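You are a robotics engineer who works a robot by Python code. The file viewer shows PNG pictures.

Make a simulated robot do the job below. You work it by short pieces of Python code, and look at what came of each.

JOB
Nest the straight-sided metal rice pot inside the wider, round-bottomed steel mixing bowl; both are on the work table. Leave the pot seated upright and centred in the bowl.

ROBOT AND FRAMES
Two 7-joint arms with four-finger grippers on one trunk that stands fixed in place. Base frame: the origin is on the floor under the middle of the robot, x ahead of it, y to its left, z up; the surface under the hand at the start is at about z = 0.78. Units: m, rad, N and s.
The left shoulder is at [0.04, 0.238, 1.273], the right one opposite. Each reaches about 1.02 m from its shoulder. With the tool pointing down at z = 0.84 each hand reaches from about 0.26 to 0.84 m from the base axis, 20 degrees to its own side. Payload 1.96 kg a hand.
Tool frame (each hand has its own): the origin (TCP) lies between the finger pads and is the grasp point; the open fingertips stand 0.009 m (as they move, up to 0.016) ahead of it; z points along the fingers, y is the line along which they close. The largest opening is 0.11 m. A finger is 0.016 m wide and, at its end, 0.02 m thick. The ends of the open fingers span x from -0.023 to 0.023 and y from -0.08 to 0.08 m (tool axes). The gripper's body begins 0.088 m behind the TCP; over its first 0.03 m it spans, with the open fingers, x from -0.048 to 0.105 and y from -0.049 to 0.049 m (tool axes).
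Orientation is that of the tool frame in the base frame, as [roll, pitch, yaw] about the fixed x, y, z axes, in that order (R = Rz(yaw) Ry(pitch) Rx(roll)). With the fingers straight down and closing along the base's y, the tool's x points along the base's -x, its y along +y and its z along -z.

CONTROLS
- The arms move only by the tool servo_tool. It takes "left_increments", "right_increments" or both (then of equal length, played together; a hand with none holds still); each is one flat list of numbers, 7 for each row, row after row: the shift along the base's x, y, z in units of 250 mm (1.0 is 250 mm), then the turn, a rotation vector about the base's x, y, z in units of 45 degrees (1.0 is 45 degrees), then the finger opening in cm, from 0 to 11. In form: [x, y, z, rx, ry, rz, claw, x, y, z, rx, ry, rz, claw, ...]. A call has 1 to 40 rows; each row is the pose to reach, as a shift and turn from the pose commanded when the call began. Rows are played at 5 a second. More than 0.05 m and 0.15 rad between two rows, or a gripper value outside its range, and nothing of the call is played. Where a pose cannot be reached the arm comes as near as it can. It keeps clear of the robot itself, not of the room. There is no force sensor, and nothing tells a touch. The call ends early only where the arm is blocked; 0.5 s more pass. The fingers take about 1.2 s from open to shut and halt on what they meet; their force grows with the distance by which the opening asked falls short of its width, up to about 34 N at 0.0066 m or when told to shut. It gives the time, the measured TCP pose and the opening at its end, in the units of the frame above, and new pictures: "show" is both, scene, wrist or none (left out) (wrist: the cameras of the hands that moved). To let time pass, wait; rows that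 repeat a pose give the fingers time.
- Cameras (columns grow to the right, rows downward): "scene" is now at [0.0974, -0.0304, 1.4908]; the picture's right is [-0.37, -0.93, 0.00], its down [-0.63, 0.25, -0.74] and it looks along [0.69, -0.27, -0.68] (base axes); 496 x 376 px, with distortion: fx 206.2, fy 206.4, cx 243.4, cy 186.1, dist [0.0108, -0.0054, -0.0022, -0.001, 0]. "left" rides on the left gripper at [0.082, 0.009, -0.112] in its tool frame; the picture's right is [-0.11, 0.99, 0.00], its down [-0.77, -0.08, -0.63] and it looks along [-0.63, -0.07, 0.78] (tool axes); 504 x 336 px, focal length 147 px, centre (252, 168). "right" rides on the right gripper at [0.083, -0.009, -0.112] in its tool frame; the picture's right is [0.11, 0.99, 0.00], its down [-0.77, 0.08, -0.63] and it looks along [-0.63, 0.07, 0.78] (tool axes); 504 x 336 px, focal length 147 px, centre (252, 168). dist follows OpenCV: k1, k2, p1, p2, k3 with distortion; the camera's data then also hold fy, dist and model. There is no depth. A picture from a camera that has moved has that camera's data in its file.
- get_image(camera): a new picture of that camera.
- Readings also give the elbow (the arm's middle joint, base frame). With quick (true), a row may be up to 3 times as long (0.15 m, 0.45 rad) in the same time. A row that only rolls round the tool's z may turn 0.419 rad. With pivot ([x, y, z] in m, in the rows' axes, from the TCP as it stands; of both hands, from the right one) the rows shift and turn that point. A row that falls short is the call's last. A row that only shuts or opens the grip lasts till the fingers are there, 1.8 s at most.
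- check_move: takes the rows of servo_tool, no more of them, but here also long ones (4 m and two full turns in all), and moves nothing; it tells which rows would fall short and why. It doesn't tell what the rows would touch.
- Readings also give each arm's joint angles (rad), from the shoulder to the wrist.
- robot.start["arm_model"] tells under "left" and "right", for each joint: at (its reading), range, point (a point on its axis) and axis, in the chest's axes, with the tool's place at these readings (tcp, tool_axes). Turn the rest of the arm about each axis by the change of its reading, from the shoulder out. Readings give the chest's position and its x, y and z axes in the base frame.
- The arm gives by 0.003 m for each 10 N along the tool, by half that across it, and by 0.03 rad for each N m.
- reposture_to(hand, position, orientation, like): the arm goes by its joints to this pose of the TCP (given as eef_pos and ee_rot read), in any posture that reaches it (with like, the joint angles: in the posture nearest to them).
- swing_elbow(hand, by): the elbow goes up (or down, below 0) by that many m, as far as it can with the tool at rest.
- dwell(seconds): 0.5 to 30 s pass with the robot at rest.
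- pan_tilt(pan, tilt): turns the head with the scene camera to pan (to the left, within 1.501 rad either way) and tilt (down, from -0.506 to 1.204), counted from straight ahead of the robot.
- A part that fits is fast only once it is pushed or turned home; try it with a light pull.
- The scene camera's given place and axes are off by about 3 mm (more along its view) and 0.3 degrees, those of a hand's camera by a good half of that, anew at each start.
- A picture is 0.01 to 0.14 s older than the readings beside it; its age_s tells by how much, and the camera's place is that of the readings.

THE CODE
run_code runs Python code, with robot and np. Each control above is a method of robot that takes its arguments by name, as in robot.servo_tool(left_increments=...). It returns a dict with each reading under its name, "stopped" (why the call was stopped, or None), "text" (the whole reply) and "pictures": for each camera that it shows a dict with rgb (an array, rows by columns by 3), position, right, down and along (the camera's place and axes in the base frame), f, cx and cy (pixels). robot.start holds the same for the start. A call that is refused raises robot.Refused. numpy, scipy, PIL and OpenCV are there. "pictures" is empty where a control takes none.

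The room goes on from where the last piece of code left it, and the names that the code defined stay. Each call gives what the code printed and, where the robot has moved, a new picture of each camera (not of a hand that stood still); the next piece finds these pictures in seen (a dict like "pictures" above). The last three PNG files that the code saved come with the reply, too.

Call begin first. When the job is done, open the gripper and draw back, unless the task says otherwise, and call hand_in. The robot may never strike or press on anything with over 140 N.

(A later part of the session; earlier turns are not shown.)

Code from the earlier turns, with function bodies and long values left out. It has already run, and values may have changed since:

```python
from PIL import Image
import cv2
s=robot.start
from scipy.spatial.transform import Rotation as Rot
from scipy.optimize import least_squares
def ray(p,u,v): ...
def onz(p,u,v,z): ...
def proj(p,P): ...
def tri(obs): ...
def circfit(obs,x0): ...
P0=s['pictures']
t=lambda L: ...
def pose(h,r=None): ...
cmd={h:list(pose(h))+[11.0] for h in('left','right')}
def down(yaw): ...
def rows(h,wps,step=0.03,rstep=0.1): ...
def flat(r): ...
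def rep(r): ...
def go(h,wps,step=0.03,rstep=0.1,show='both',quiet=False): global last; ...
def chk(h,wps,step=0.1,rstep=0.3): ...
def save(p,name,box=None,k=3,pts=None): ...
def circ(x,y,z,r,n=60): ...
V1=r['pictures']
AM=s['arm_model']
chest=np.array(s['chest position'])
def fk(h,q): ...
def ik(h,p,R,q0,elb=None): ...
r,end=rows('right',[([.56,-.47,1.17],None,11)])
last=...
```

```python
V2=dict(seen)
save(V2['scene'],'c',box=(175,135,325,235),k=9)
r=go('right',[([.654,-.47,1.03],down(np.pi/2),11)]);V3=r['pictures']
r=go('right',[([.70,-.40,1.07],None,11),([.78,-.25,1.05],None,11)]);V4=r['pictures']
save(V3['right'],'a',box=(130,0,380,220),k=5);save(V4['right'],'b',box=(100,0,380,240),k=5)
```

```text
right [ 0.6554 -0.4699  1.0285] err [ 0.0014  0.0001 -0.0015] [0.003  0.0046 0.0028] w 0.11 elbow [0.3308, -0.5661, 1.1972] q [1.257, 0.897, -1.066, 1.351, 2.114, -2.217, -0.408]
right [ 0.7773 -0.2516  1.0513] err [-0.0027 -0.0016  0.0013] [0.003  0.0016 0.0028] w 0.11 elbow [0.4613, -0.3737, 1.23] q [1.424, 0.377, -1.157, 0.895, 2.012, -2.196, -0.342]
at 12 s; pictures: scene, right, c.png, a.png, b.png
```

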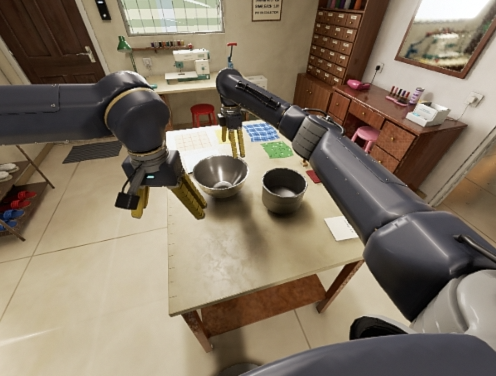

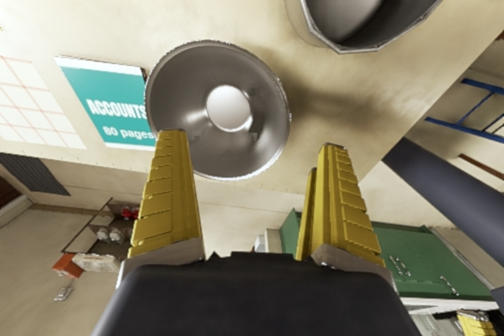

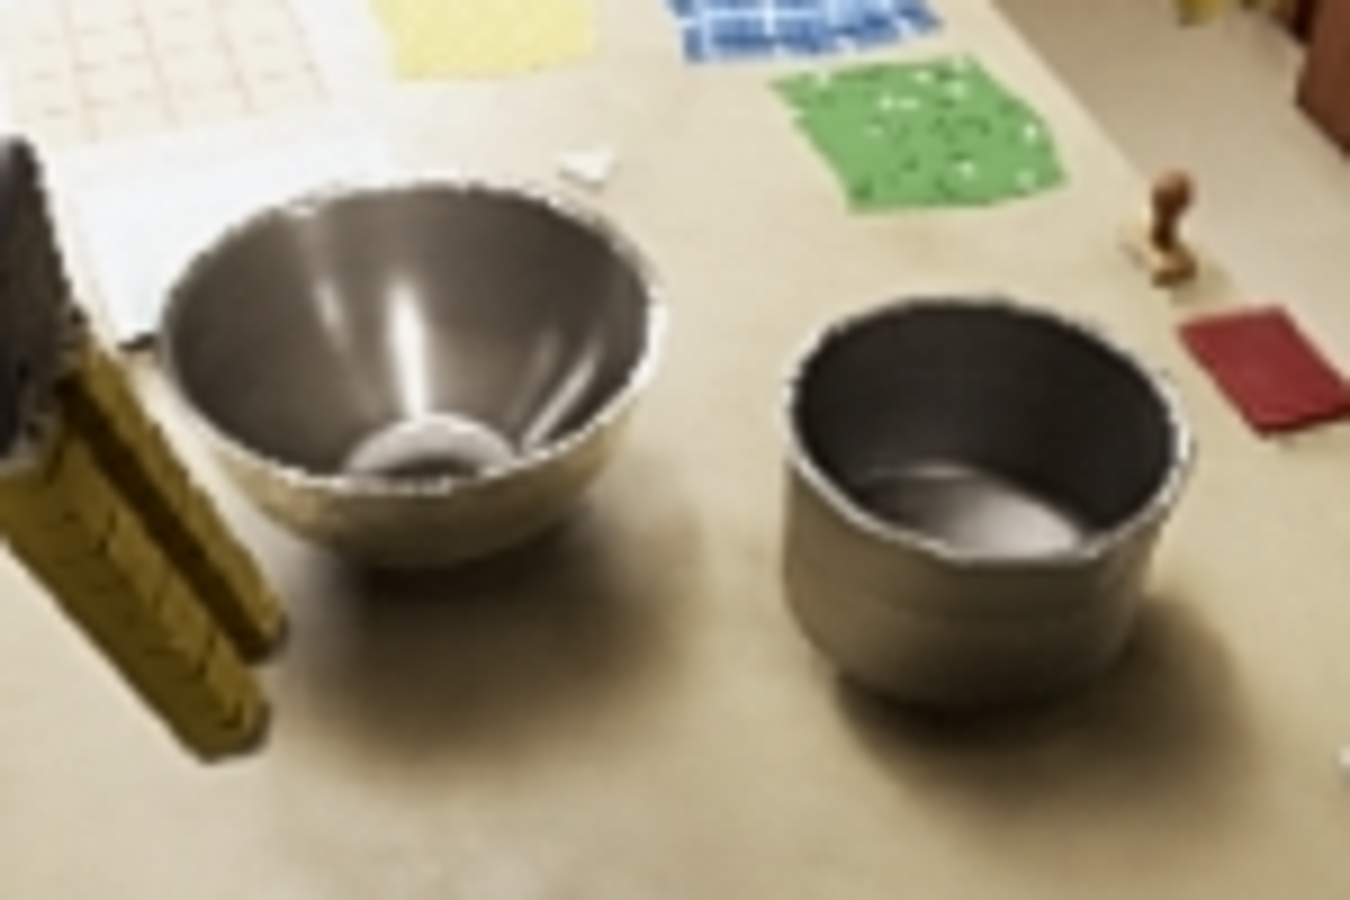

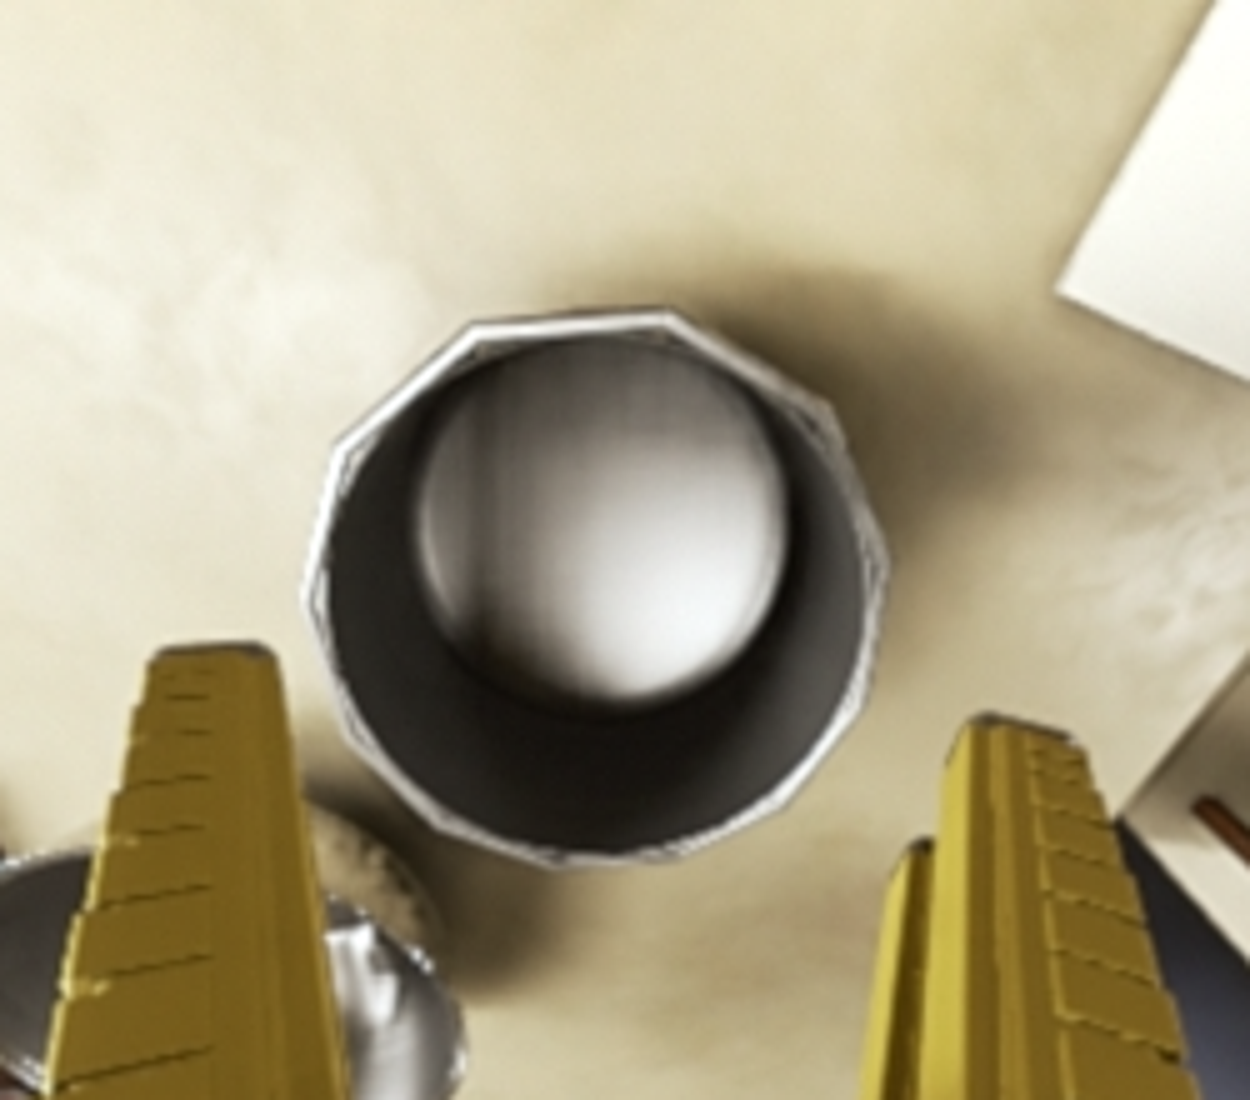

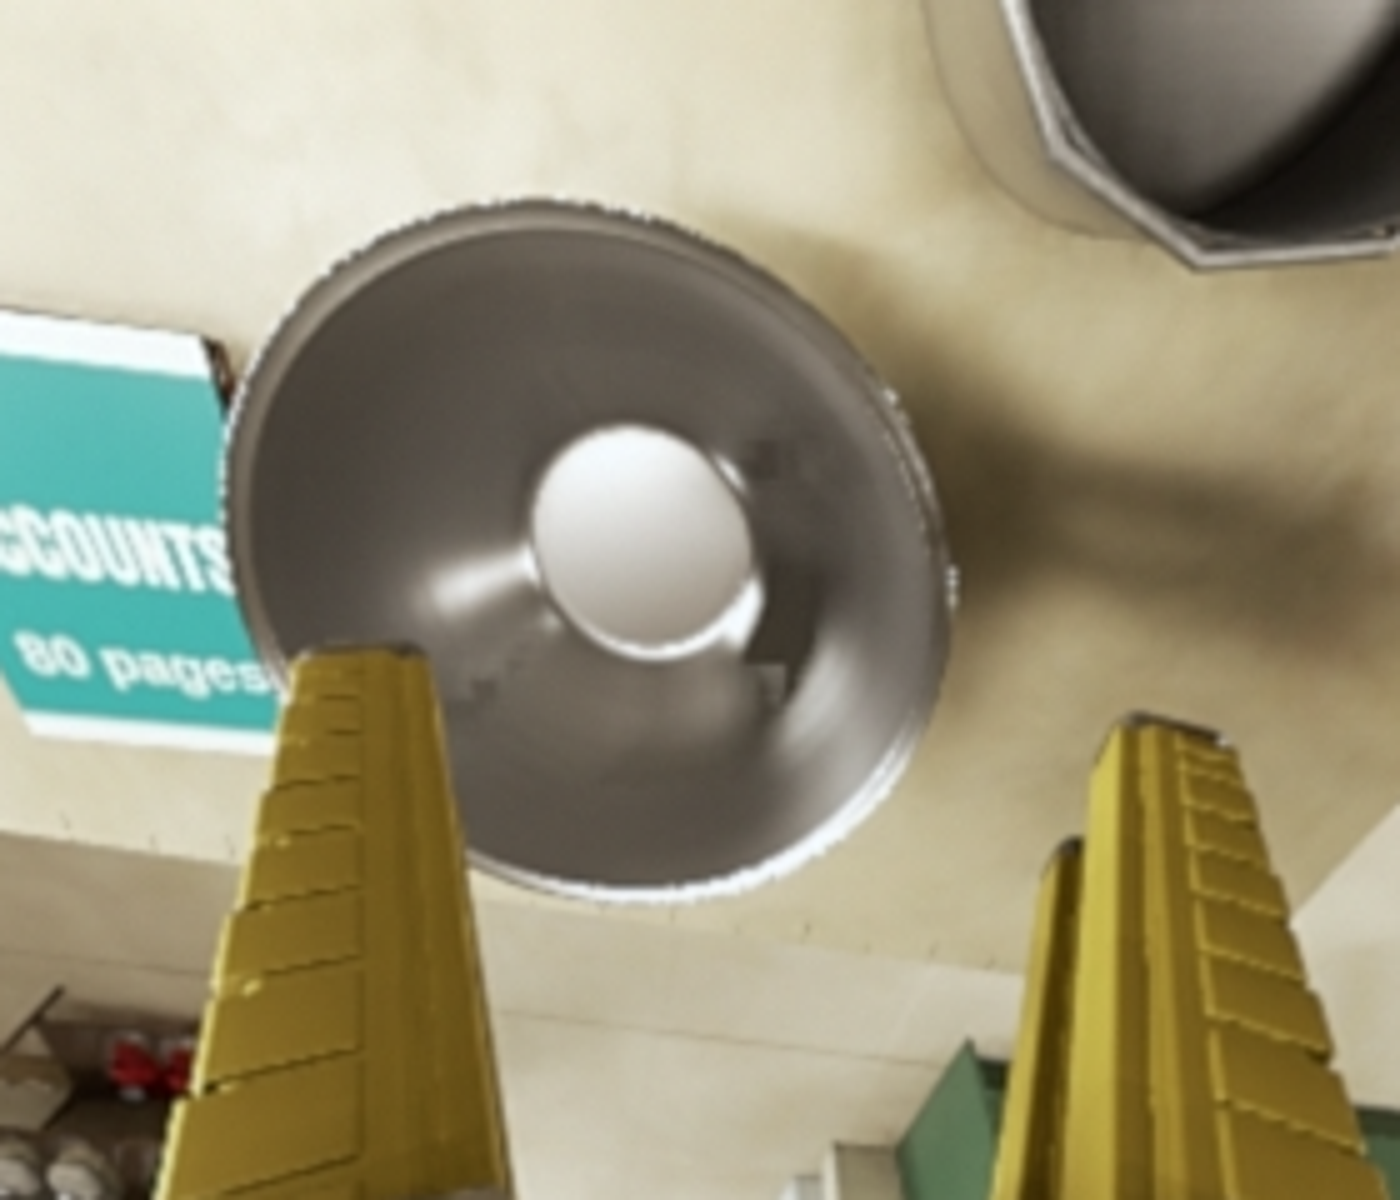

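```python
def T(L,box=(0,0),k=3,off=0.0): return [(box[0]+u/k-off,box[1]+v/k-off) for u,v in L]
pv3=T([(470,322),(670,307),(833,402),(889,565),(866,713),(788,808),(683,860),(558,868),(438,832),(346,741),(300,603),(333,443)],(130,0),5)
pv1=T([(627,333),(657,244),(727,200),(818,205),(884,260),(905,343),(880,412),(780,471),(725,467),(668,441)])
pv4=T([(1197,269),(1050,158),(1388,258)],(100,0),5)
x,e=circfit([(V3['right'],pv3),(V1['right'],pv1),(V4['right'],pv4)],[.65,-.43,.9,.1]);print('pot vertices',x,e)
potx=x
for u,v in pv3:
    P=onz(V3['right'],u,v,x[2]);print(P,np.hypot(*(P[:2]-x[:2])),np.degrees(np.arctan2(P[1]-x[1],P[0]-x[0])))
pin=T([(330,590),(362,455),(560,338),(690,355),(820,470),(860,590),(840,700),(760,800),(620,850),(480,826),(370,725)],(130,0),5)
print('inner',[round(np.hypot(*(onz(V3['right'],u,v,x[2]-.003)[:2]-x[:2])),4) for u,v in pin])
bv4=T([(540,198),(400,227),(290,312),(226,440),(235,580),(265,660),(500,872),(660,905),(800,868),(905,755),(956,600),(925,450),(850,340),(700,236)],(100,0),5)
bs=T([(160,345),(200,255),(300,203),(430,180),(560,200),(645,265),(668,320),(630,410),(540,468),(400,492),(280,478),(190,415)],(175,135),9,.5)
bl=T([(660,630),(851,632),(755,578),(760,690),(690,596),(820,596),(690,670),(825,672)])
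b1=T([(1270,385),(1245,340),(1190,323),(1120,332),(1030,365),(960,430),(930,490),(1130,555),(1220,490)])
x,e=circfit([(V4['right'],bv4),(V2['scene'],bs),(P0['left'],bl),(V1['right'],b1)],[.83,-.2,.9,.12]);print('bowl',x,e)
x,e=circfit([(V4['right'],bv4),(V1['right'],b1)],[.83,-.2,.9,.12]);print('bowl right only',x,e)
bf=T([(630,425),(560,455),(532,520),(565,605),(650,655),(725,625),(752,560),(710,460)],(100,0),5)
for z in (.78,.783,.79):
    Ps=np.array([onz(V4['right'],u,v,z) for u,v in bf]);o=least_squares(lambda c:np.hypot(Ps[:,0]-c[0],Ps[:,1]-c[1])-c[2],[.83,-.2,.05]);print(z,o.x)
# left hand side view
Rl=Rot.from_euler('z',-0.9)*Rot.from_euler('y',-0.6)*down(0)
print(Rl.as_matrix())
chk('left',[([.58,.08,1.05],down(-.9),11),([.62,.06,.93],Rl,11)])
```

```text
pot vertices [ 0.656  -0.4392  0.9011  0.0998] 0.0019316907320886248
[ 0.6986 -0.5315  0.9011] 0.10166300607559908 -65.22094829392746
[ 0.6463 -0.5405  0.9011] 0.10173332494071786 -95.47391715155322
[ 0.5971 -0.524   0.9011] 0.1032282969519533 -124.78215970411668
[ 0.5656 -0.4817  0.9011] 0.09990075213992725 -154.84971556585398
[ 0.5553 -0.4287  0.9011] 0.10129389325255012 174.0092146554416
[ 0.5724 -0.383   0.9011] 0.10073293469234278 146.07328816688178
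[ 0.61   -0.351   0.9011] 0.09949372286311171 117.56643572211284
[ 0.663  -0.3408  0.9011] 0.09866979142648966 85.97107180079384
[ 0.7137 -0.3554  0.9011] 0.10173557671683048 55.45004631113736
[ 0.7465 -0.3961  0.9011] 0.10020449577779646 25.487410171864845
[ 0.7554 -0.4486  0.9011] 0.09980217588838478 -5.404502183604247
[ 0.7385 -0.4982  0.9011] 0.10136874403422236 -35.58814538201495
inner [np.float64(0.091), np.float64(0.0938), np.float64(0.093), np.float64(0.0927), np.float64(0.0905), np.float64(0.091), np.float64(0.0912), np.float64(0.0912), np.float64(0.09), np.float64(0.0908), np.float64(0.0897)]
bowl [ 0.8325 -0.2054  0.9011  0.129 ] 0.0036189469647440104
bowl right only [ 0.83   -0.2098  0.9091  0.127 ] 0.0019784163465800526
0.78 [ 0.8314 -0.2072  0.0555]
0.783 [ 0.831  -0.2082  0.055 ]
0.79 [ 0.8302 -0.2106  0.054 ]
[[-0.513   0.7833  0.351 ]
 [ 0.6465  0.6216 -0.4423]
 [-0.5646 -0.     -0.8253]]
left hand would fall short: row 2, 3 (row 2: joint 7 at its end (1 is at the shoulder); short by 0.038 m and 0.105 rad; another posture of the arm reaches the last pose)
at 12 s; pictures: scene
```

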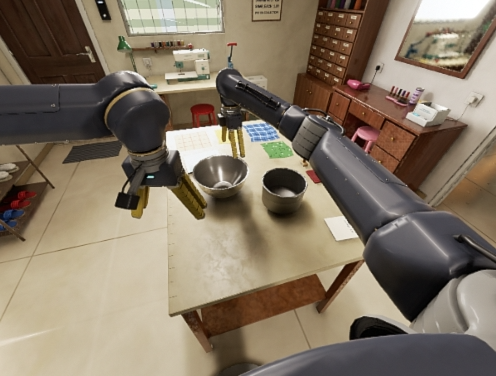

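```python
Rl=Rot.from_euler('z',-1.1)*Rot.from_euler('y',-0.65)*down(0)
for q0 in ([1.5,.5,-1.4,1.6,-1.9,1.8,-2.5],[1.5,.5,-1.4,1.6,1.9,-1.8,0],[1.5,.5,-1.4,1.6,1.9,-1.8,2],[1.5,.5,-1.4,1.6,-1.9,1.8,2.8]):
    q=q0
    for p in([.58,.08,1.12],[.70,.03,1.0],[.70,.03,.88]):
        q,e,el=ik('left',np.array(p),Rl,q,np.array([.35,.5,1.2]));print('  ',p,q,round(e,4),el)
    print()
for yaw in(-.5,-.7,-.9,-1.1):
    Rl_=Rot.from_euler('z',yaw)*Rot.from_euler('y',-0.65)*down(0)
    chk('left',[([.58,.05,1.05],Rl_,11),([.66,.01,.88],Rl_,11)])
```

```text
[0.58, 0.08, 1.12] [ 2.1984  0.5625 -2.3776  2.0569 -1.5719  0.3835 -2.952 ] 0.0052 [0.3665 0.4556 1.4801]
   [0.7, 0.03, 1.0] [ 1.8999  0.3397 -2.3921  1.6575 -1.5709  0.2343 -2.952 ] 0.013 [0.4493 0.3652 1.3868]
   [0.7, 0.03, 0.88] [ 1.709   0.2713 -2.4654  1.5033 -1.571   0.0898 -2.952 ] 0.0086 [0.4708 0.3376 1.3064]

   [0.58, 0.08, 1.12] [ 1.3313  0.7143 -1.1624  2.0239  1.8294 -1.4594  0.5865] 0.0 [0.3868 0.506  1.2013]
   [0.7, 0.03, 1.0] [ 1.3386  0.5165 -1.4399  1.553   1.7232 -1.0934  0.1986] 0.0 [0.4308 0.429  1.1845]
   [0.7, 0.03, 0.88] [ 1.2897  0.476  -1.6709  1.4307  1.652  -0.777   0.0395] 0.0 [0.431  0.4125 1.156 ]

   [0.58, 0.08, 1.12] [ 1.3141  0.7085 -1.1382  2.0239  1.8316 -1.4818  0.5919] 0.0 [0.387  0.5042 1.1957]
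   [0.7, 0.03, 1.0] [ 1.3368  0.5163 -1.437   1.553   1.7226 -1.0958  0.199 ] 0.0 [0.4306 0.4289 1.1838]
   [0.7, 0.03, 0.88] [ 1.2895  0.476  -1.6705  1.4307  1.6519 -0.7773  0.0396] 0.0 [0.431  0.4125 1.156 ]

   [0.58, 0.08, 1.12] [ 1.3308  0.7144 -1.162   2.0239 -2.1538  1.4593  2.8867] 0.0 [0.3867 0.506  1.2011]
   [0.7, 0.03, 1.0] [ 1.3377  0.5166 -1.4389  1.5531 -2.0103  1.0939  2.749 ] 0.0 [0.4307 0.429  1.1841]
   [0.7, 0.03, 0.88] [ 1.2863  0.4764 -1.6655  1.4308 -1.8976  0.7808  2.7756] 0.0 [0.4306 0.4127 1.1549]

every row is in reach
every row is in reach
every row is in reach
every row is in reach
at 12 s; pictures: scene
```

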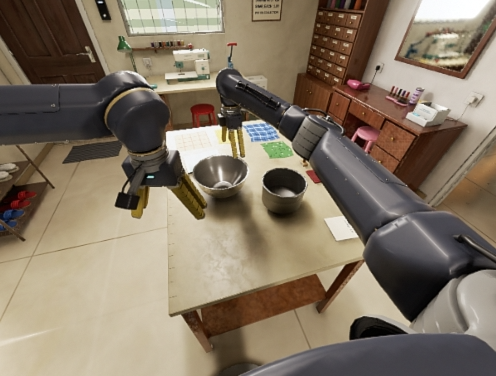

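```python
go('right',[([.66,-.38,1.07],None,11),([.564,-.439,1.03],None,11)])
Rl=Rot.from_euler('z',-.9)*Rot.from_euler('y',-0.65)*down(0)
r=go('left',[([.58,.05,1.05],Rl,11),([.68,.02,.88],Rl,11)]);V5=r['pictures']
print({k:v for k,v in V5['left'].items() if k!='rgb'})
save(V5['left'],'a',box=(100,100,400,280),k=5,pts=[(circ(.831,-.207,.905,.128),(255,0,0)),(circ(.656,-.439,.901,.1),(0,255,0)),(circ(.831,-.207,.78,.055),(0,0,255))])
```

```text
right [ 0.5639 -0.4388  1.0275] err [-0.0001  0.0002 -0.0025] [ 0.     -0.0026  0.0038] w 0.11 elbow [0.2705, -0.6158, 1.2077] q [1.227, 1.073, -1.133, 1.745, 2.175, -2.142, -0.208]
left [0.6793 0.0215 0.8826] err [-0.0007  0.0015  0.0026] [ 0.0021 -0.001   0.001 ] w 0.1102 elbow [0.4486, 0.3998, 1.2162] q [1.459, 0.447, -1.97, 1.588, -2.201, 0.611, -2.756]
{'position': array([0.6032, 0.1294, 0.9214]), 'right': array([0.8309, 0.5525, 0.066 ]), 'down': array([ 0.0802, -0.2364,  0.9684]), 'along': array([ 0.5506, -0.7993, -0.2407]), 'f': 147.1, 'cx': 252.0, 'cy': 168.0, 'age_s': 0.104}
at 18 s; pictures: scene, right, left, a.png
```

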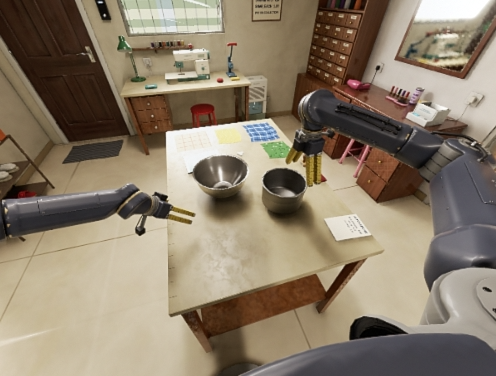

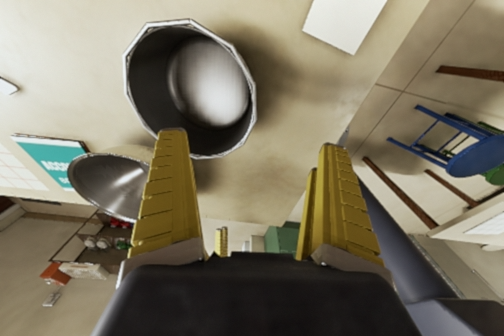

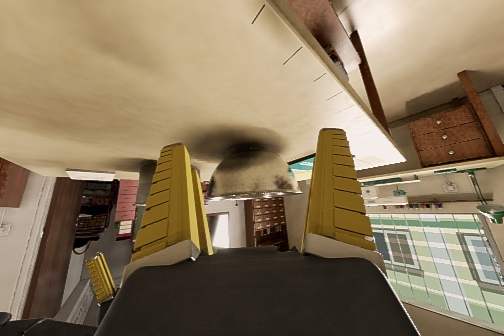

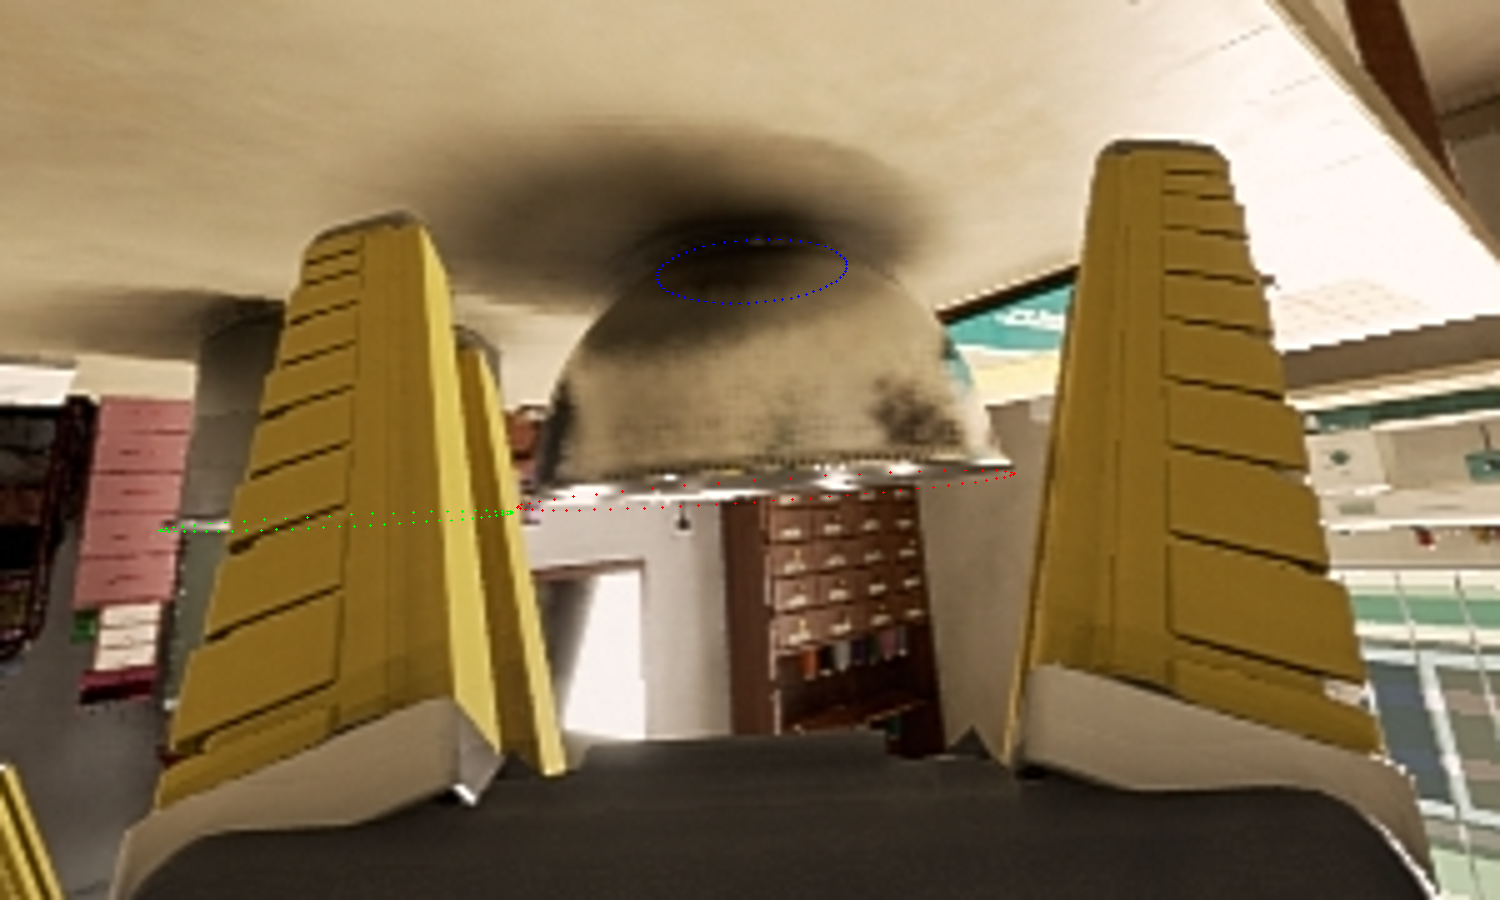

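```python
def prof(p,pts,c):
    for u,v in pts:
        o,d=ray(p,u,v);tt=((np.array(c)-o[:2])@d[:2])/(d[:2]@d[:2]);P=o+tt*d
        print('r %.4f z %.4f'%(np.hypot(*(P[:2]-c)),P[2]),end=' | ')
    print()
prof(V5['left'],T([(516,503),(535,485),(545,420),(565,360),(600,310),(650,272)],(100,100),5),[.831,-.207])
prof(V5['left'],T([(1017,467),(1000,450),(975,390),(945,330),(900,285),(860,262)],(100,100),5),[.831,-.207])
prof(V5['left'],T([(180,520),(190,430),(198,345),(215,325),(500,400),(497,350),(480,332)],(100,100),5),[.656,-.439])
p=dict(V5['left'])
save(p,'a',box=(120,130,320,220),k=7)
Image.open('a.png').rotate(180).save('a.png')
save(V2['scene'],'b',box=(175,135,325,235),k=9,pts=[(circ(.831,-.207,.902,.128),(255,0,0)),(circ(.656,-.439,.901,.1),(0,255,0)),(circ(.656,-.439,.78,.08),(0,0,255)),(circ(.656,-.439,.795,.092),(0,255,255))])
```

```text
r 0.1276 z 0.9042 | r 0.1188 z 0.8958 | r 0.1142 z 0.8632 | r 0.1042 z 0.8311 | r 0.0856 z 0.8021 | r 0.0575 z 0.7784 | 
r 0.1307 z 0.9033 | r 0.1240 z 0.8943 | r 0.1161 z 0.8627 | r 0.1051 z 0.8286 | r 0.0844 z 0.7989 | r 0.0638 z 0.7813 | 
r 0.0900 z 0.8971 | r 0.0904 z 0.8438 | r 0.0915 z 0.7906 | r 0.0842 z 0.7765 | r 0.0918 z 0.8219 | r 0.0891 z 0.7842 | r 0.0769 z 0.7702 |
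at 18 s; pictures: a.png, b.png
```

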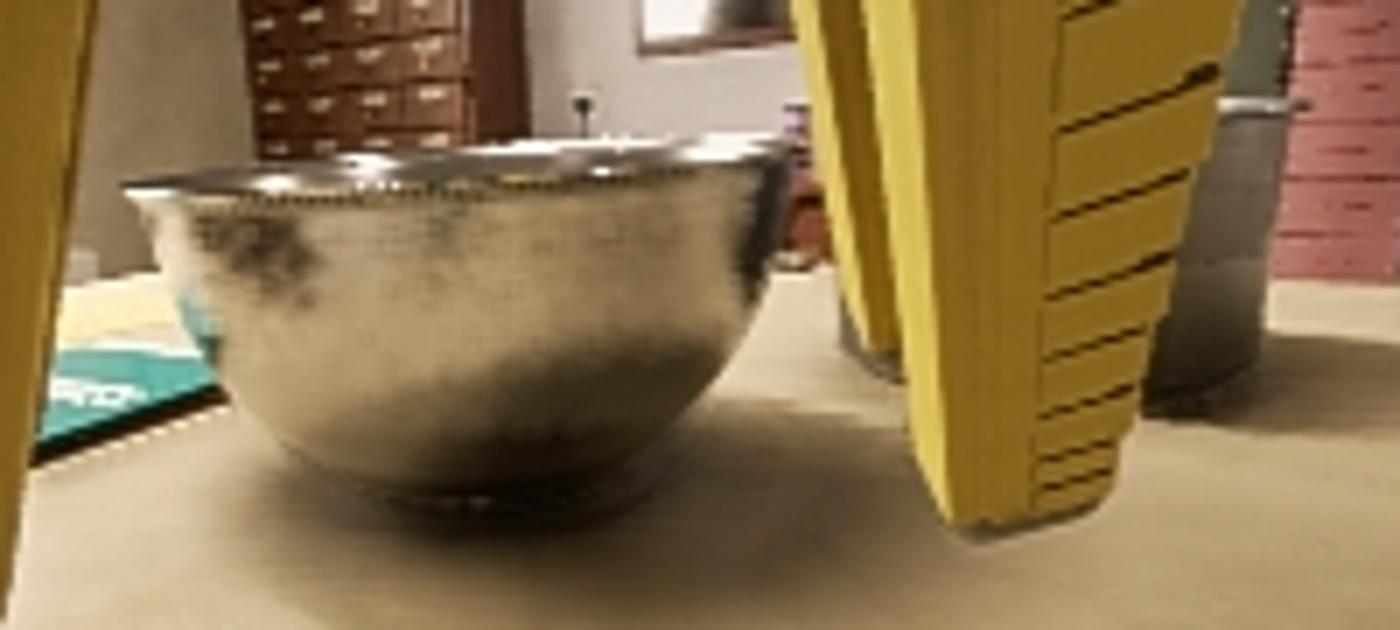

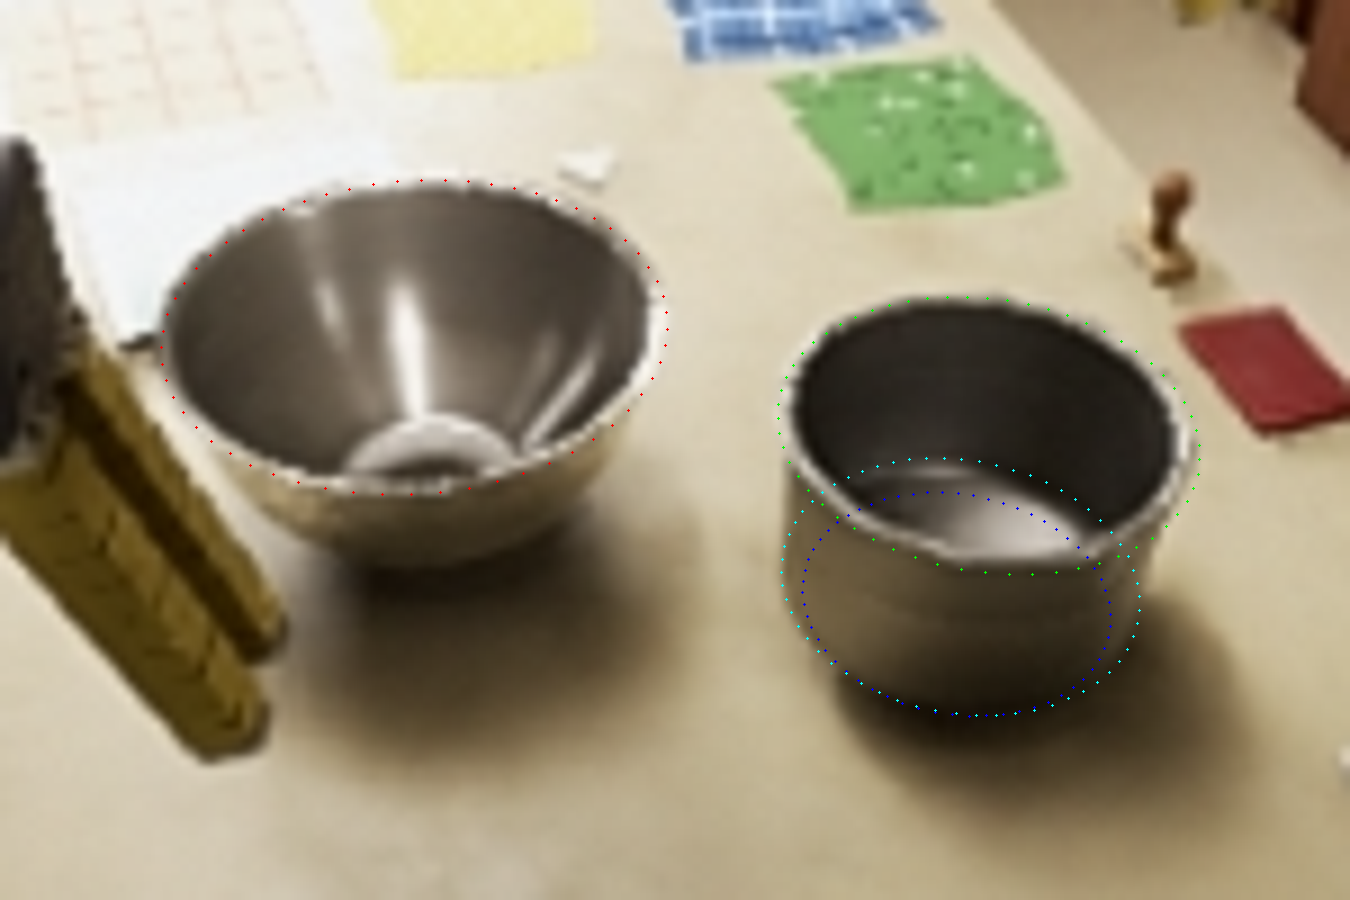

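```python
r=go('right',[(None,None,3)]);G3=r['pictures']
r=go('right',[(None,None,0)]);r=go('right',[(None,None,0)]);G0=r['pictures']
L0=robot.get_image(camera='left')['pictures']['left']
save(G3['right'],'a',box=(150,90,350,290),k=5);save(G0['right'],'b',box=(150,90,350,290),k=5)
save(L0,'c',box=(40,220,160,336),k=8)
```

```text
right [ 0.5641 -0.4391  1.0276] err [ 0.0001 -0.0001 -0.0024] [0.003  0.0006 0.0038] w 0.0313 elbow [0.2672, -0.6133, 1.2068] q [1.23, 1.072, -1.134, 1.742, 2.178, -2.143, -0.206]
right [ 0.5642 -0.4391  1.0276] err [ 0.0002 -0.0001 -0.0024] [0.003  0.0006 0.0038] w 0.0 elbow [0.2672, -0.6133, 1.2068] q [1.23, 1.072, -1.134, 1.742, 2.178, -2.143, -0.206]
right [ 0.5642 -0.4391  1.0276] err [ 0.0002 -0.0001 -0.0024] [0.003  0.0006 0.0038] w 0.0 elbow [0.2672, -0.6133, 1.2068] q [1.23, 1.072, -1.134, 1.742, 2.178, -2.143, -0.206]
at 21 s; pictures: scene, right, a.png, b.png, c.png
```

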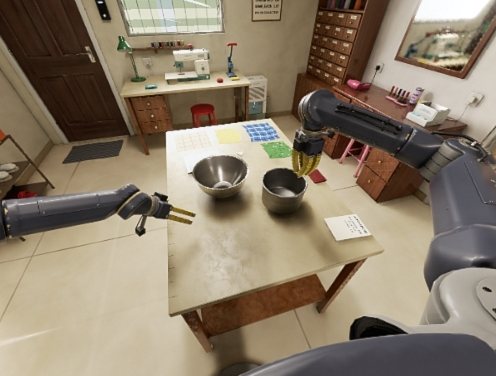

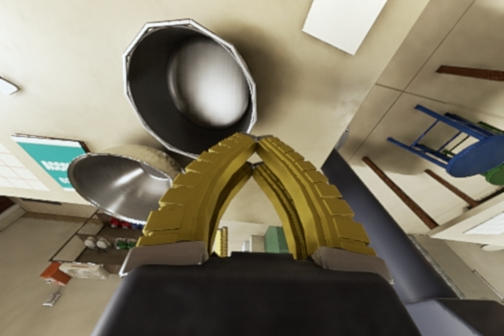

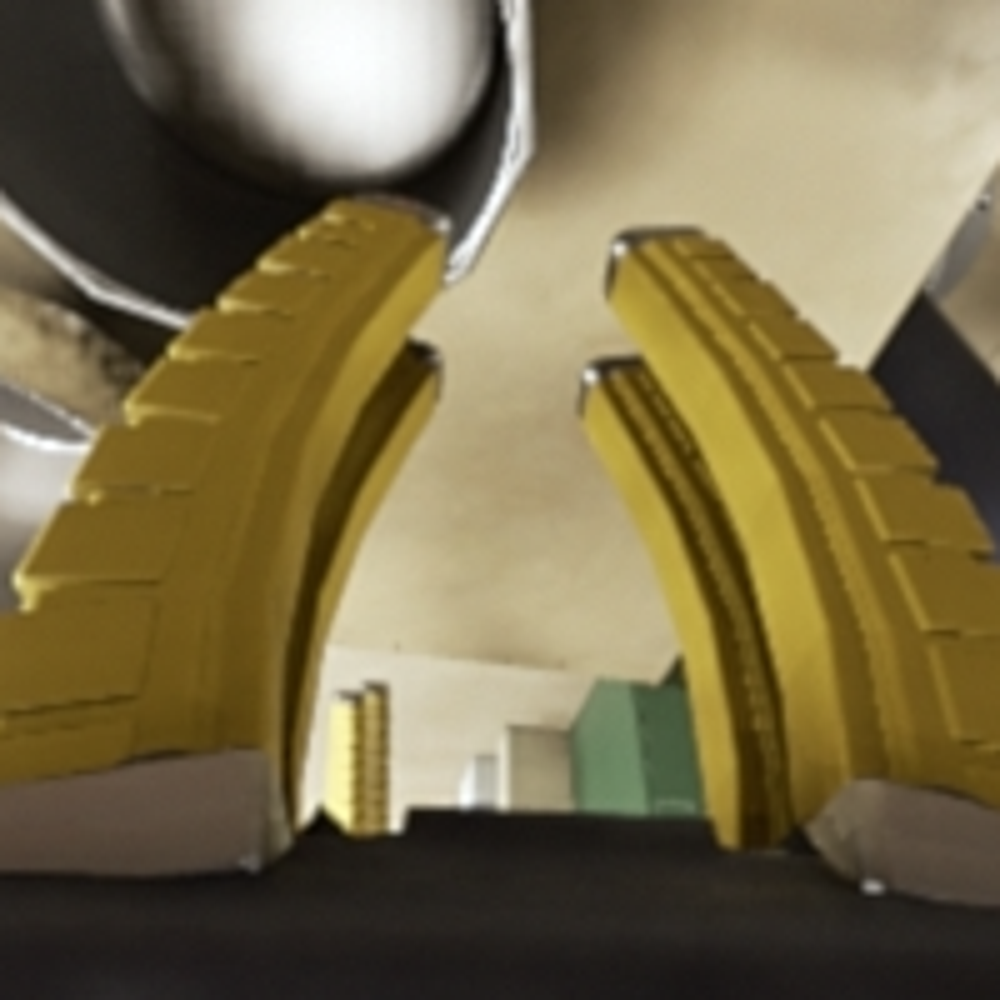

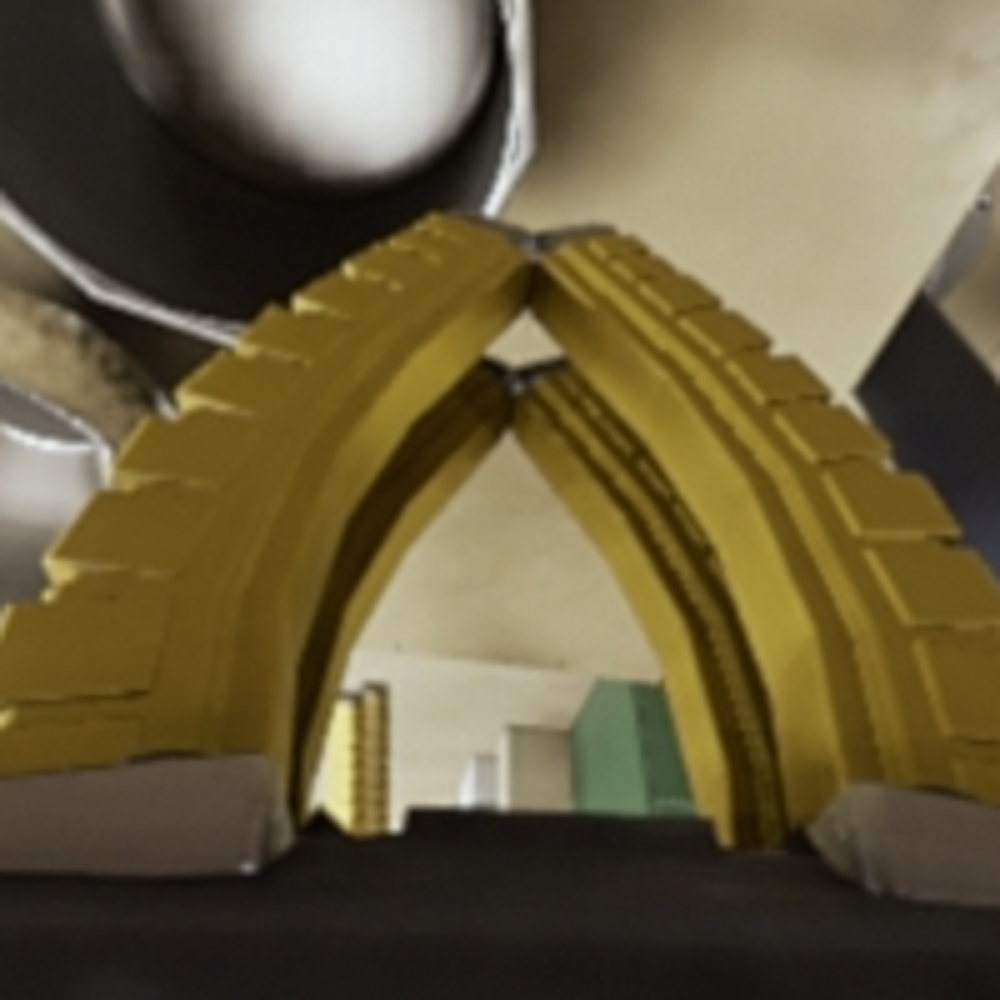

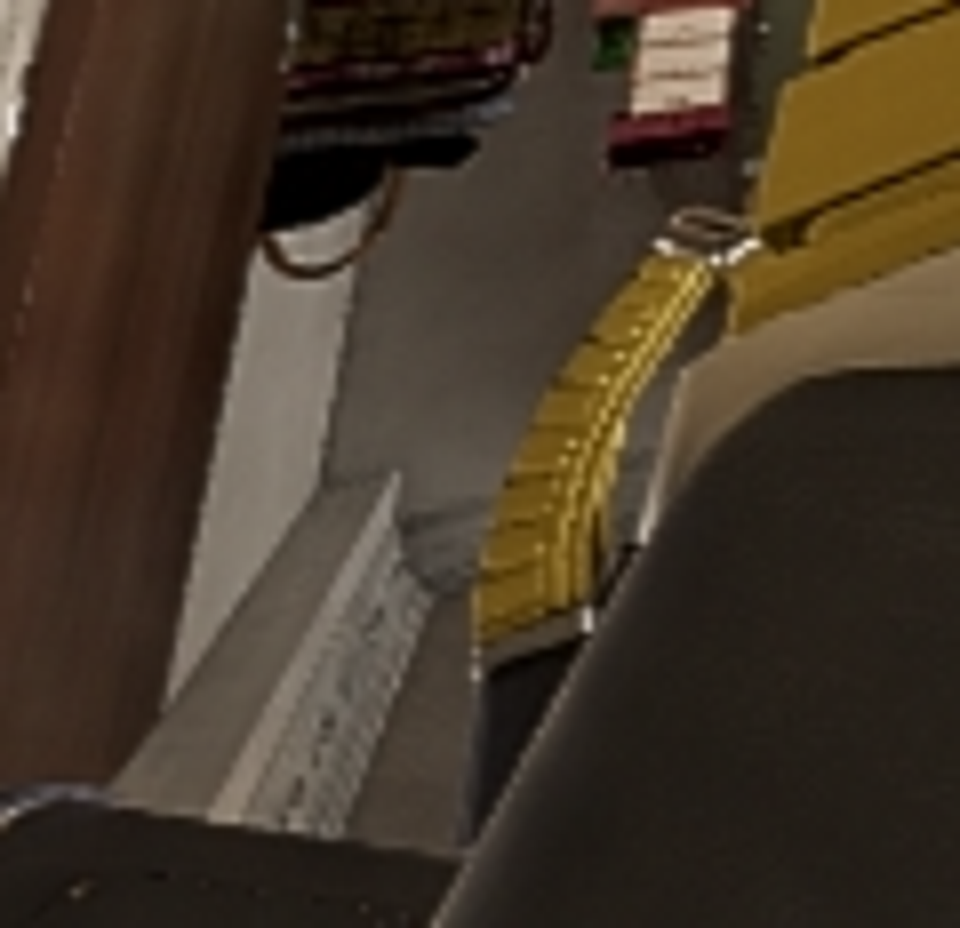

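```python
def tool_pts(p,h,pts,xp=0.023):
    P,R=pose(h);out=[]
    for u,v in pts:
        o,d=ray(p,u,v);o=R.inv().apply(o-P);d=R.inv().apply(d);X=o+d*(xp-o[0])/d[0];out.append(X[1:])
    return np.array(out)*1000
B=(150,90)
print('shut L inner',tool_pts(G0['right'],'right',T([(533,250),(470,310),(390,380),(330,480),(295,600),(272,750)],B,5)).round(1).tolist())
print('shut L outer',tool_pts(G0['right'],'right',T([(440,212),(345,270),(230,350),(110,470),(45,565)],B,5)).round(1).tolist())
print('shut R inner',tool_pts(G0['right'],'right',T([(540,255),(600,320),(690,410),(770,510),(830,640),(850,780)],B,5)).round(1).tolist())
print('shut R outer',tool_pts(G0['right'],'right',T([(610,228),(700,290),(820,400),(940,490)],B,5)).round(1).tolist())
print('3cm L inner',tool_pts(G3['right'],'right',T([(445,225),(380,310),(310,420),(275,570),(262,740)],B,5)).round(1).tolist())
print('3cm L outer',tool_pts(G3['right'],'right',T([(345,198),(260,262),(170,350),(75,490),(15,580)],B,5)).round(1).tolist())
```

```text
shut L inner [[-0.4, 2.0], [-10.4, -18.7], [-20.0, -36.9], [-24.3, -55.2], [-24.6, -70.7], [-23.3, -84.5]]
shut L outer [[-17.3, 13.0], [-30.4, -10.5], [-41.3, -33.5], [-47.3, -56.2], [-48.1, -68.7]]
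shut R inner [[0.7, 0.5], [9.3, -18.2], [19.5, -37.9], [25.6, -54.8], [26.9, -71.4], [24.0, -84.6]]
shut R outer [[14.3, 13.4], [27.4, -6.3], [38.8, -33.4], [48.6, -49.3]]
3cm L inner [[-16.0, 8.0], [-23.5, -20.9], [-28.4, -45.9], [-27.2, -67.6], [-24.2, -83.9]]
3cm L outer [[-34.8, 14.8], [-43.5, -10.6], [-48.6, -34.7], [-49.5, -59.4], [-49.8, -70.6]]
at 21 s; pictures: none, as the robot has not moved
```

```python
rad=np.radians
def grip(h,c,phi,z,out=0,tan=0,r=0.0905):
    # phi: place on rim (deg); out: body leans outward; tan: body leans toward tool +x (camera side)
    ph=rad(phi);p=np.array([c[0]+r*np.cos(ph),c[1]+r*np.sin(ph),z])
    yaw=ph-np.pi/2 if h=='left' else ph+np.pi/2
    R=down(yaw)
    R=R*Rot.from_euler('y',-rad(tan))
    tang=np.array([-np.sin(ph),np.cos(ph),0])
    R=Rot.from_rotvec(tang*rad(out))*R
    return p,R
p,R=grip('left',[0,0],90,0,10,20);print(p,R.as_matrix())
potc=np.array([.656,-.439]);bowlc=np.array([.831,-.207])
def test(h,c,phi,z,out,tan,q0):
    p,R=grip(h,c,phi,z,out,tan);q,e,el=ik(h,p,R,q0);return q,e,el
qL=[1.4,0.0,-1.5,1.0,-2.0,1.2,-1.8];qR=[1.3,.6,-1.2,1.2,2,-1.9,-1.8]
for name,c,z in(('pot',potc,.885),('stage',[.6,-.3],.885),('stage',[.58,-.2],.885),('bowl',bowlc,.91),('bowl',bowlc,1.03)):
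    for phi,out,tan in((115,10,10),(115,15,15),(115,20,20),(125,12,10),(125,15,12),(135,15,5),(145,15,0)):
        q,e,el=test('left',c,phi,z,out,tan,qL);print(name,z,phi,out,tan,q.round(2),round(e,4))
for name,c,z in(('pot',potc,.885),('stage',[.58,-.2],.885),('bowl',bowlc,.91),('bowl',bowlc,1.03)):
    for phi,out,tan in((265,0,5),(275,0,10),(280,0,12),(295,0,20)):
        q,e,el=test('right',c,phi,z,out,tan,qR);print('R',name,z,phi,out,tan,q.round(2),round(e,4))
```

```text
[0.     0.0905 0.    ] [[-0.9397 -0.      0.342 ]
 [-0.0594  0.9848 -0.1632]
 [-0.3368 -0.1736 -0.9254]]
pot 0.885 115 10 10 [ 1.25 -0.35 -1.57  0.95 -2.52  1.46 -1.76] 0.0502
pot 0.885 115 15 15 [ 1.22 -0.35 -1.57  0.99 -2.65  1.44 -1.67] 0.0409
pot 0.885 115 20 20 [ 1.19 -0.35 -1.57  1.03 -2.8   1.43 -1.58] 0.0331
pot 0.885 125 12 10 [ 1.24 -0.35 -1.57  1.   -2.59  1.49 -1.55] 0.0527
pot 0.885 125 15 12 [ 1.22 -0.35 -1.57  1.02 -2.65  1.48 -1.5 ] 0.048
pot 0.885 135 15 5 [ 1.23 -0.35 -1.57  1.01 -2.56  1.45 -1.35] 0.0504
pot 0.885 145 15 0 [ 1.23 -0.35 -1.57  1.02 -2.51  1.42 -1.17] 0.0538
stage 0.885 115 10 10 [ 1.43 -0.18 -1.85  1.32 -2.3   1.43 -1.49] 0.0
stage 0.885 115 15 15 [ 1.41 -0.16 -1.85  1.42 -2.48  1.43 -1.35] 0.0
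stage 0.885 115 20 20 [ 1.38 -0.14 -1.86  1.49 -2.67  1.47 -1.23] 0.0
stage 0.885 125 12 10 [ 1.42 -0.2  -1.84  1.35 -2.38  1.48 -1.28] 0.0
stage 0.885 125 15 12 [ 1.4  -0.18 -1.84  1.4  -2.47  1.49 -1.21] 0.0
stage 0.885 135 15 5 [ 1.37 -0.18 -1.78  1.38 -2.43  1.49 -1.11] 0.0
stage 0.885 145 15 0 [ 1.33 -0.19 -1.74  1.38 -2.45  1.51 -0.97] 0.0
stage 0.885 115 10 10 [ 1.44  0.05 -1.86  1.65 -2.4   1.46 -1.4 ] 0.0
stage 0.885 115 15 15 [ 1.41  0.07 -1.85  1.73 -2.59  1.49 -1.29] 0.0
stage 0.885 115 20 20 [ 1.37  0.09 -1.85  1.79 -2.8   1.55 -1.2 ] 0.0
stage 0.885 125 12 10 [ 1.42  0.03 -1.84  1.68 -2.49  1.54 -1.2 ] 0.0
stage 0.885 125 15 12 [ 1.4   0.05 -1.84  1.72 -2.59  1.56 -1.15] 0.0
stage 0.885 135 15 5 [ 1.36  0.05 -1.77  1.71 -2.54  1.56 -1.05] 0.0
stage 0.885 145 15 0 [ 1.32  0.05 -1.72  1.7  -2.55  1.59 -0.91] 0.0
bowl 0.91 115 10 10 [ 1.37 -0.35 -1.58  0.22 -2.13  1.36 -2.47] 0.0038
bowl 0.91 115 15 15 [ 1.39 -0.19 -1.71  0.61 -2.12  1.23 -2.13] 0.0
bowl 0.91 115 20 20 [ 1.39 -0.11 -1.74  0.82 -2.25  1.13 -1.86] 0.0
bowl 0.91 125 12 10 [ 1.39 -0.28 -1.7   0.45 -2.09  1.35 -2.11] 0.0
bowl 0.91 125 15 12 [ 1.4  -0.21 -1.72  0.62 -2.13  1.29 -1.95] 0.0
bowl 0.91 135 15 5 [ 1.39 -0.23 -1.68  0.57 -2.09  1.33 -1.87] 0.0
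bowl 0.91 145 15 0 [ 1.38 -0.24 -1.65  0.57 -2.08  1.35 -1.72] 0.0
bowl 1.03 115 10 10 [ 1.56 -0.27 -1.68  0.44 -2.02  1.53 -2.42] 0.0
bowl 1.03 115 15 15 [ 1.57 -0.14 -1.71  0.76 -2.07  1.39 -2.13] 0.0
bowl 1.03 115 20 20 [ 1.57 -0.06 -1.72  0.94 -2.18  1.28 -1.9 ] 0.0
bowl 1.03 125 12 10 [ 1.58 -0.21 -1.71  0.63 -2.05  1.51 -2.09] 0.0
bowl 1.03 125 15 12 [ 1.58 -0.16 -1.71  0.76 -2.08  1.44 -1.96] 0.0
bowl 1.03 135 15 5 [ 1.57 -0.17 -1.67  0.72 -2.05  1.49 -1.87] 0.0
bowl 1.03 145 15 0 [ 1.56 -0.18 -1.64  0.71 -2.04  1.51 -1.71] 0.0
R pot 0.885 265 0 5 [ 1.22  0.99 -1.42  1.27  1.85 -1.54  0.83] 0.0
R pot 0.885 275 0 10 [ 1.15  0.99 -1.32  1.27  1.78 -1.47  0.61] 0.0
R pot 0.885 280 0 12 [ 1.14  0.99 -1.29  1.25  1.77 -1.43  0.49] 0.0
R pot 0.885 295 0 20 [ 1.09  0.98 -1.23  1.21  1.8  -1.27  0.09] 0.0
R stage 0.885 265 0 5 [ 1.19  0.86 -1.47  1.82  1.73 -1.7   1.58] 0.0
R stage 0.885 275 0 10 [ 1.07  0.86 -1.3   1.83  1.62 -1.71  1.38] 0.0
R stage 0.885 280 0 12 [ 1.03  0.85 -1.24  1.83  1.59 -1.7   1.27] 0.0
R stage 0.885 295 0 20 [ 0.87  0.84 -1.02  1.81  1.48 -1.6   0.88] 0.0
R bowl 0.91 265 0 5 [ 1.37  0.29 -1.43  0.51  1.86 -1.62  0.78] 0.0
R bowl 0.91 275 0 10 [ 1.35  0.32 -1.39  0.55  1.79 -1.52  0.58] 0.0
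R bowl 0.91 280 0 12 [ 1.34  0.31 -1.37  0.53  1.77 -1.47  0.46] 0.0
R bowl 0.91 295 0 20 [ 1.32  0.32 -1.32  0.5   1.77 -1.31  0.07] 0.0
R bowl 1.03 265 0 5 [ 1.55  0.36 -1.55  0.66  2.07 -1.78  0.94] 0.0
R bowl 1.03 275 0 10 [ 1.52  0.38 -1.47  0.69  1.95 -1.7   0.74] 0.0
R bowl 1.03 280 0 12 [ 1.5   0.38 -1.43  0.68  1.92 -1.66  0.62] 0.0
R bowl 1.03 295 0 20 [ 1.46  0.4  -1.33  0.67  1.86 -1.51  0.26] 0.0
at 21 s; pictures: none, as the robot has not moved
```

```python
def gripR(c,phi,z,out=0,tan=0,r=0.089,flip=False):
    ph=rad(phi);p=np.array([c[0]+r*np.cos(ph),c[1]+r*np.sin(ph),z])
    R=down(ph-np.pi/2)*Rot.from_euler('y',-rad(tan))
    tang=np.array([-np.sin(ph),np.cos(ph),0])
    return p,Rot.from_rotvec(tang*rad(out))*R
p1,R1=gripR(potc,189,.866,out=26)
print(p1,R1.as_matrix())
chk('right',[(p1+[0,0,.1],R1,5),(p1,R1,5),(p1+[0,0,.03],R1,5),(p1+[-.09,.19,.03],R1,5)])
r=go('right',[(p1+[0,0,.13],R1,5),(p1+[0,0,.07],R1,5)])
save(r['pictures']['right'],'a',k=3,pts=[(circ(*potc,.901,.1),(0,255,0)),(np.array([p1,p1+[0,0,.035]]),(255,0,0))])
save(r['pictures']['scene'],'b',box=(225,115,375,235),k=8)
```

```text
[ 0.5681 -0.4529  0.866 ] [[ 0.1564 -0.8877  0.433 ]
 [-0.9877 -0.1406  0.0686]
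 [ 0.     -0.4384 -0.8988]]
every row is in reach
right [ 0.5681 -0.4507  0.9355] err [ 0.      0.0022 -0.0005] [-0.0038  0.0047  0.0027] w 0.0508 elbow [0.1738, -0.6452, 1.1546] q [0.747, 1.218, -0.904, 1.941, 1.449, -1.363, -0.66]
at 23 s; pictures: scene, right, a.png, b.png
```

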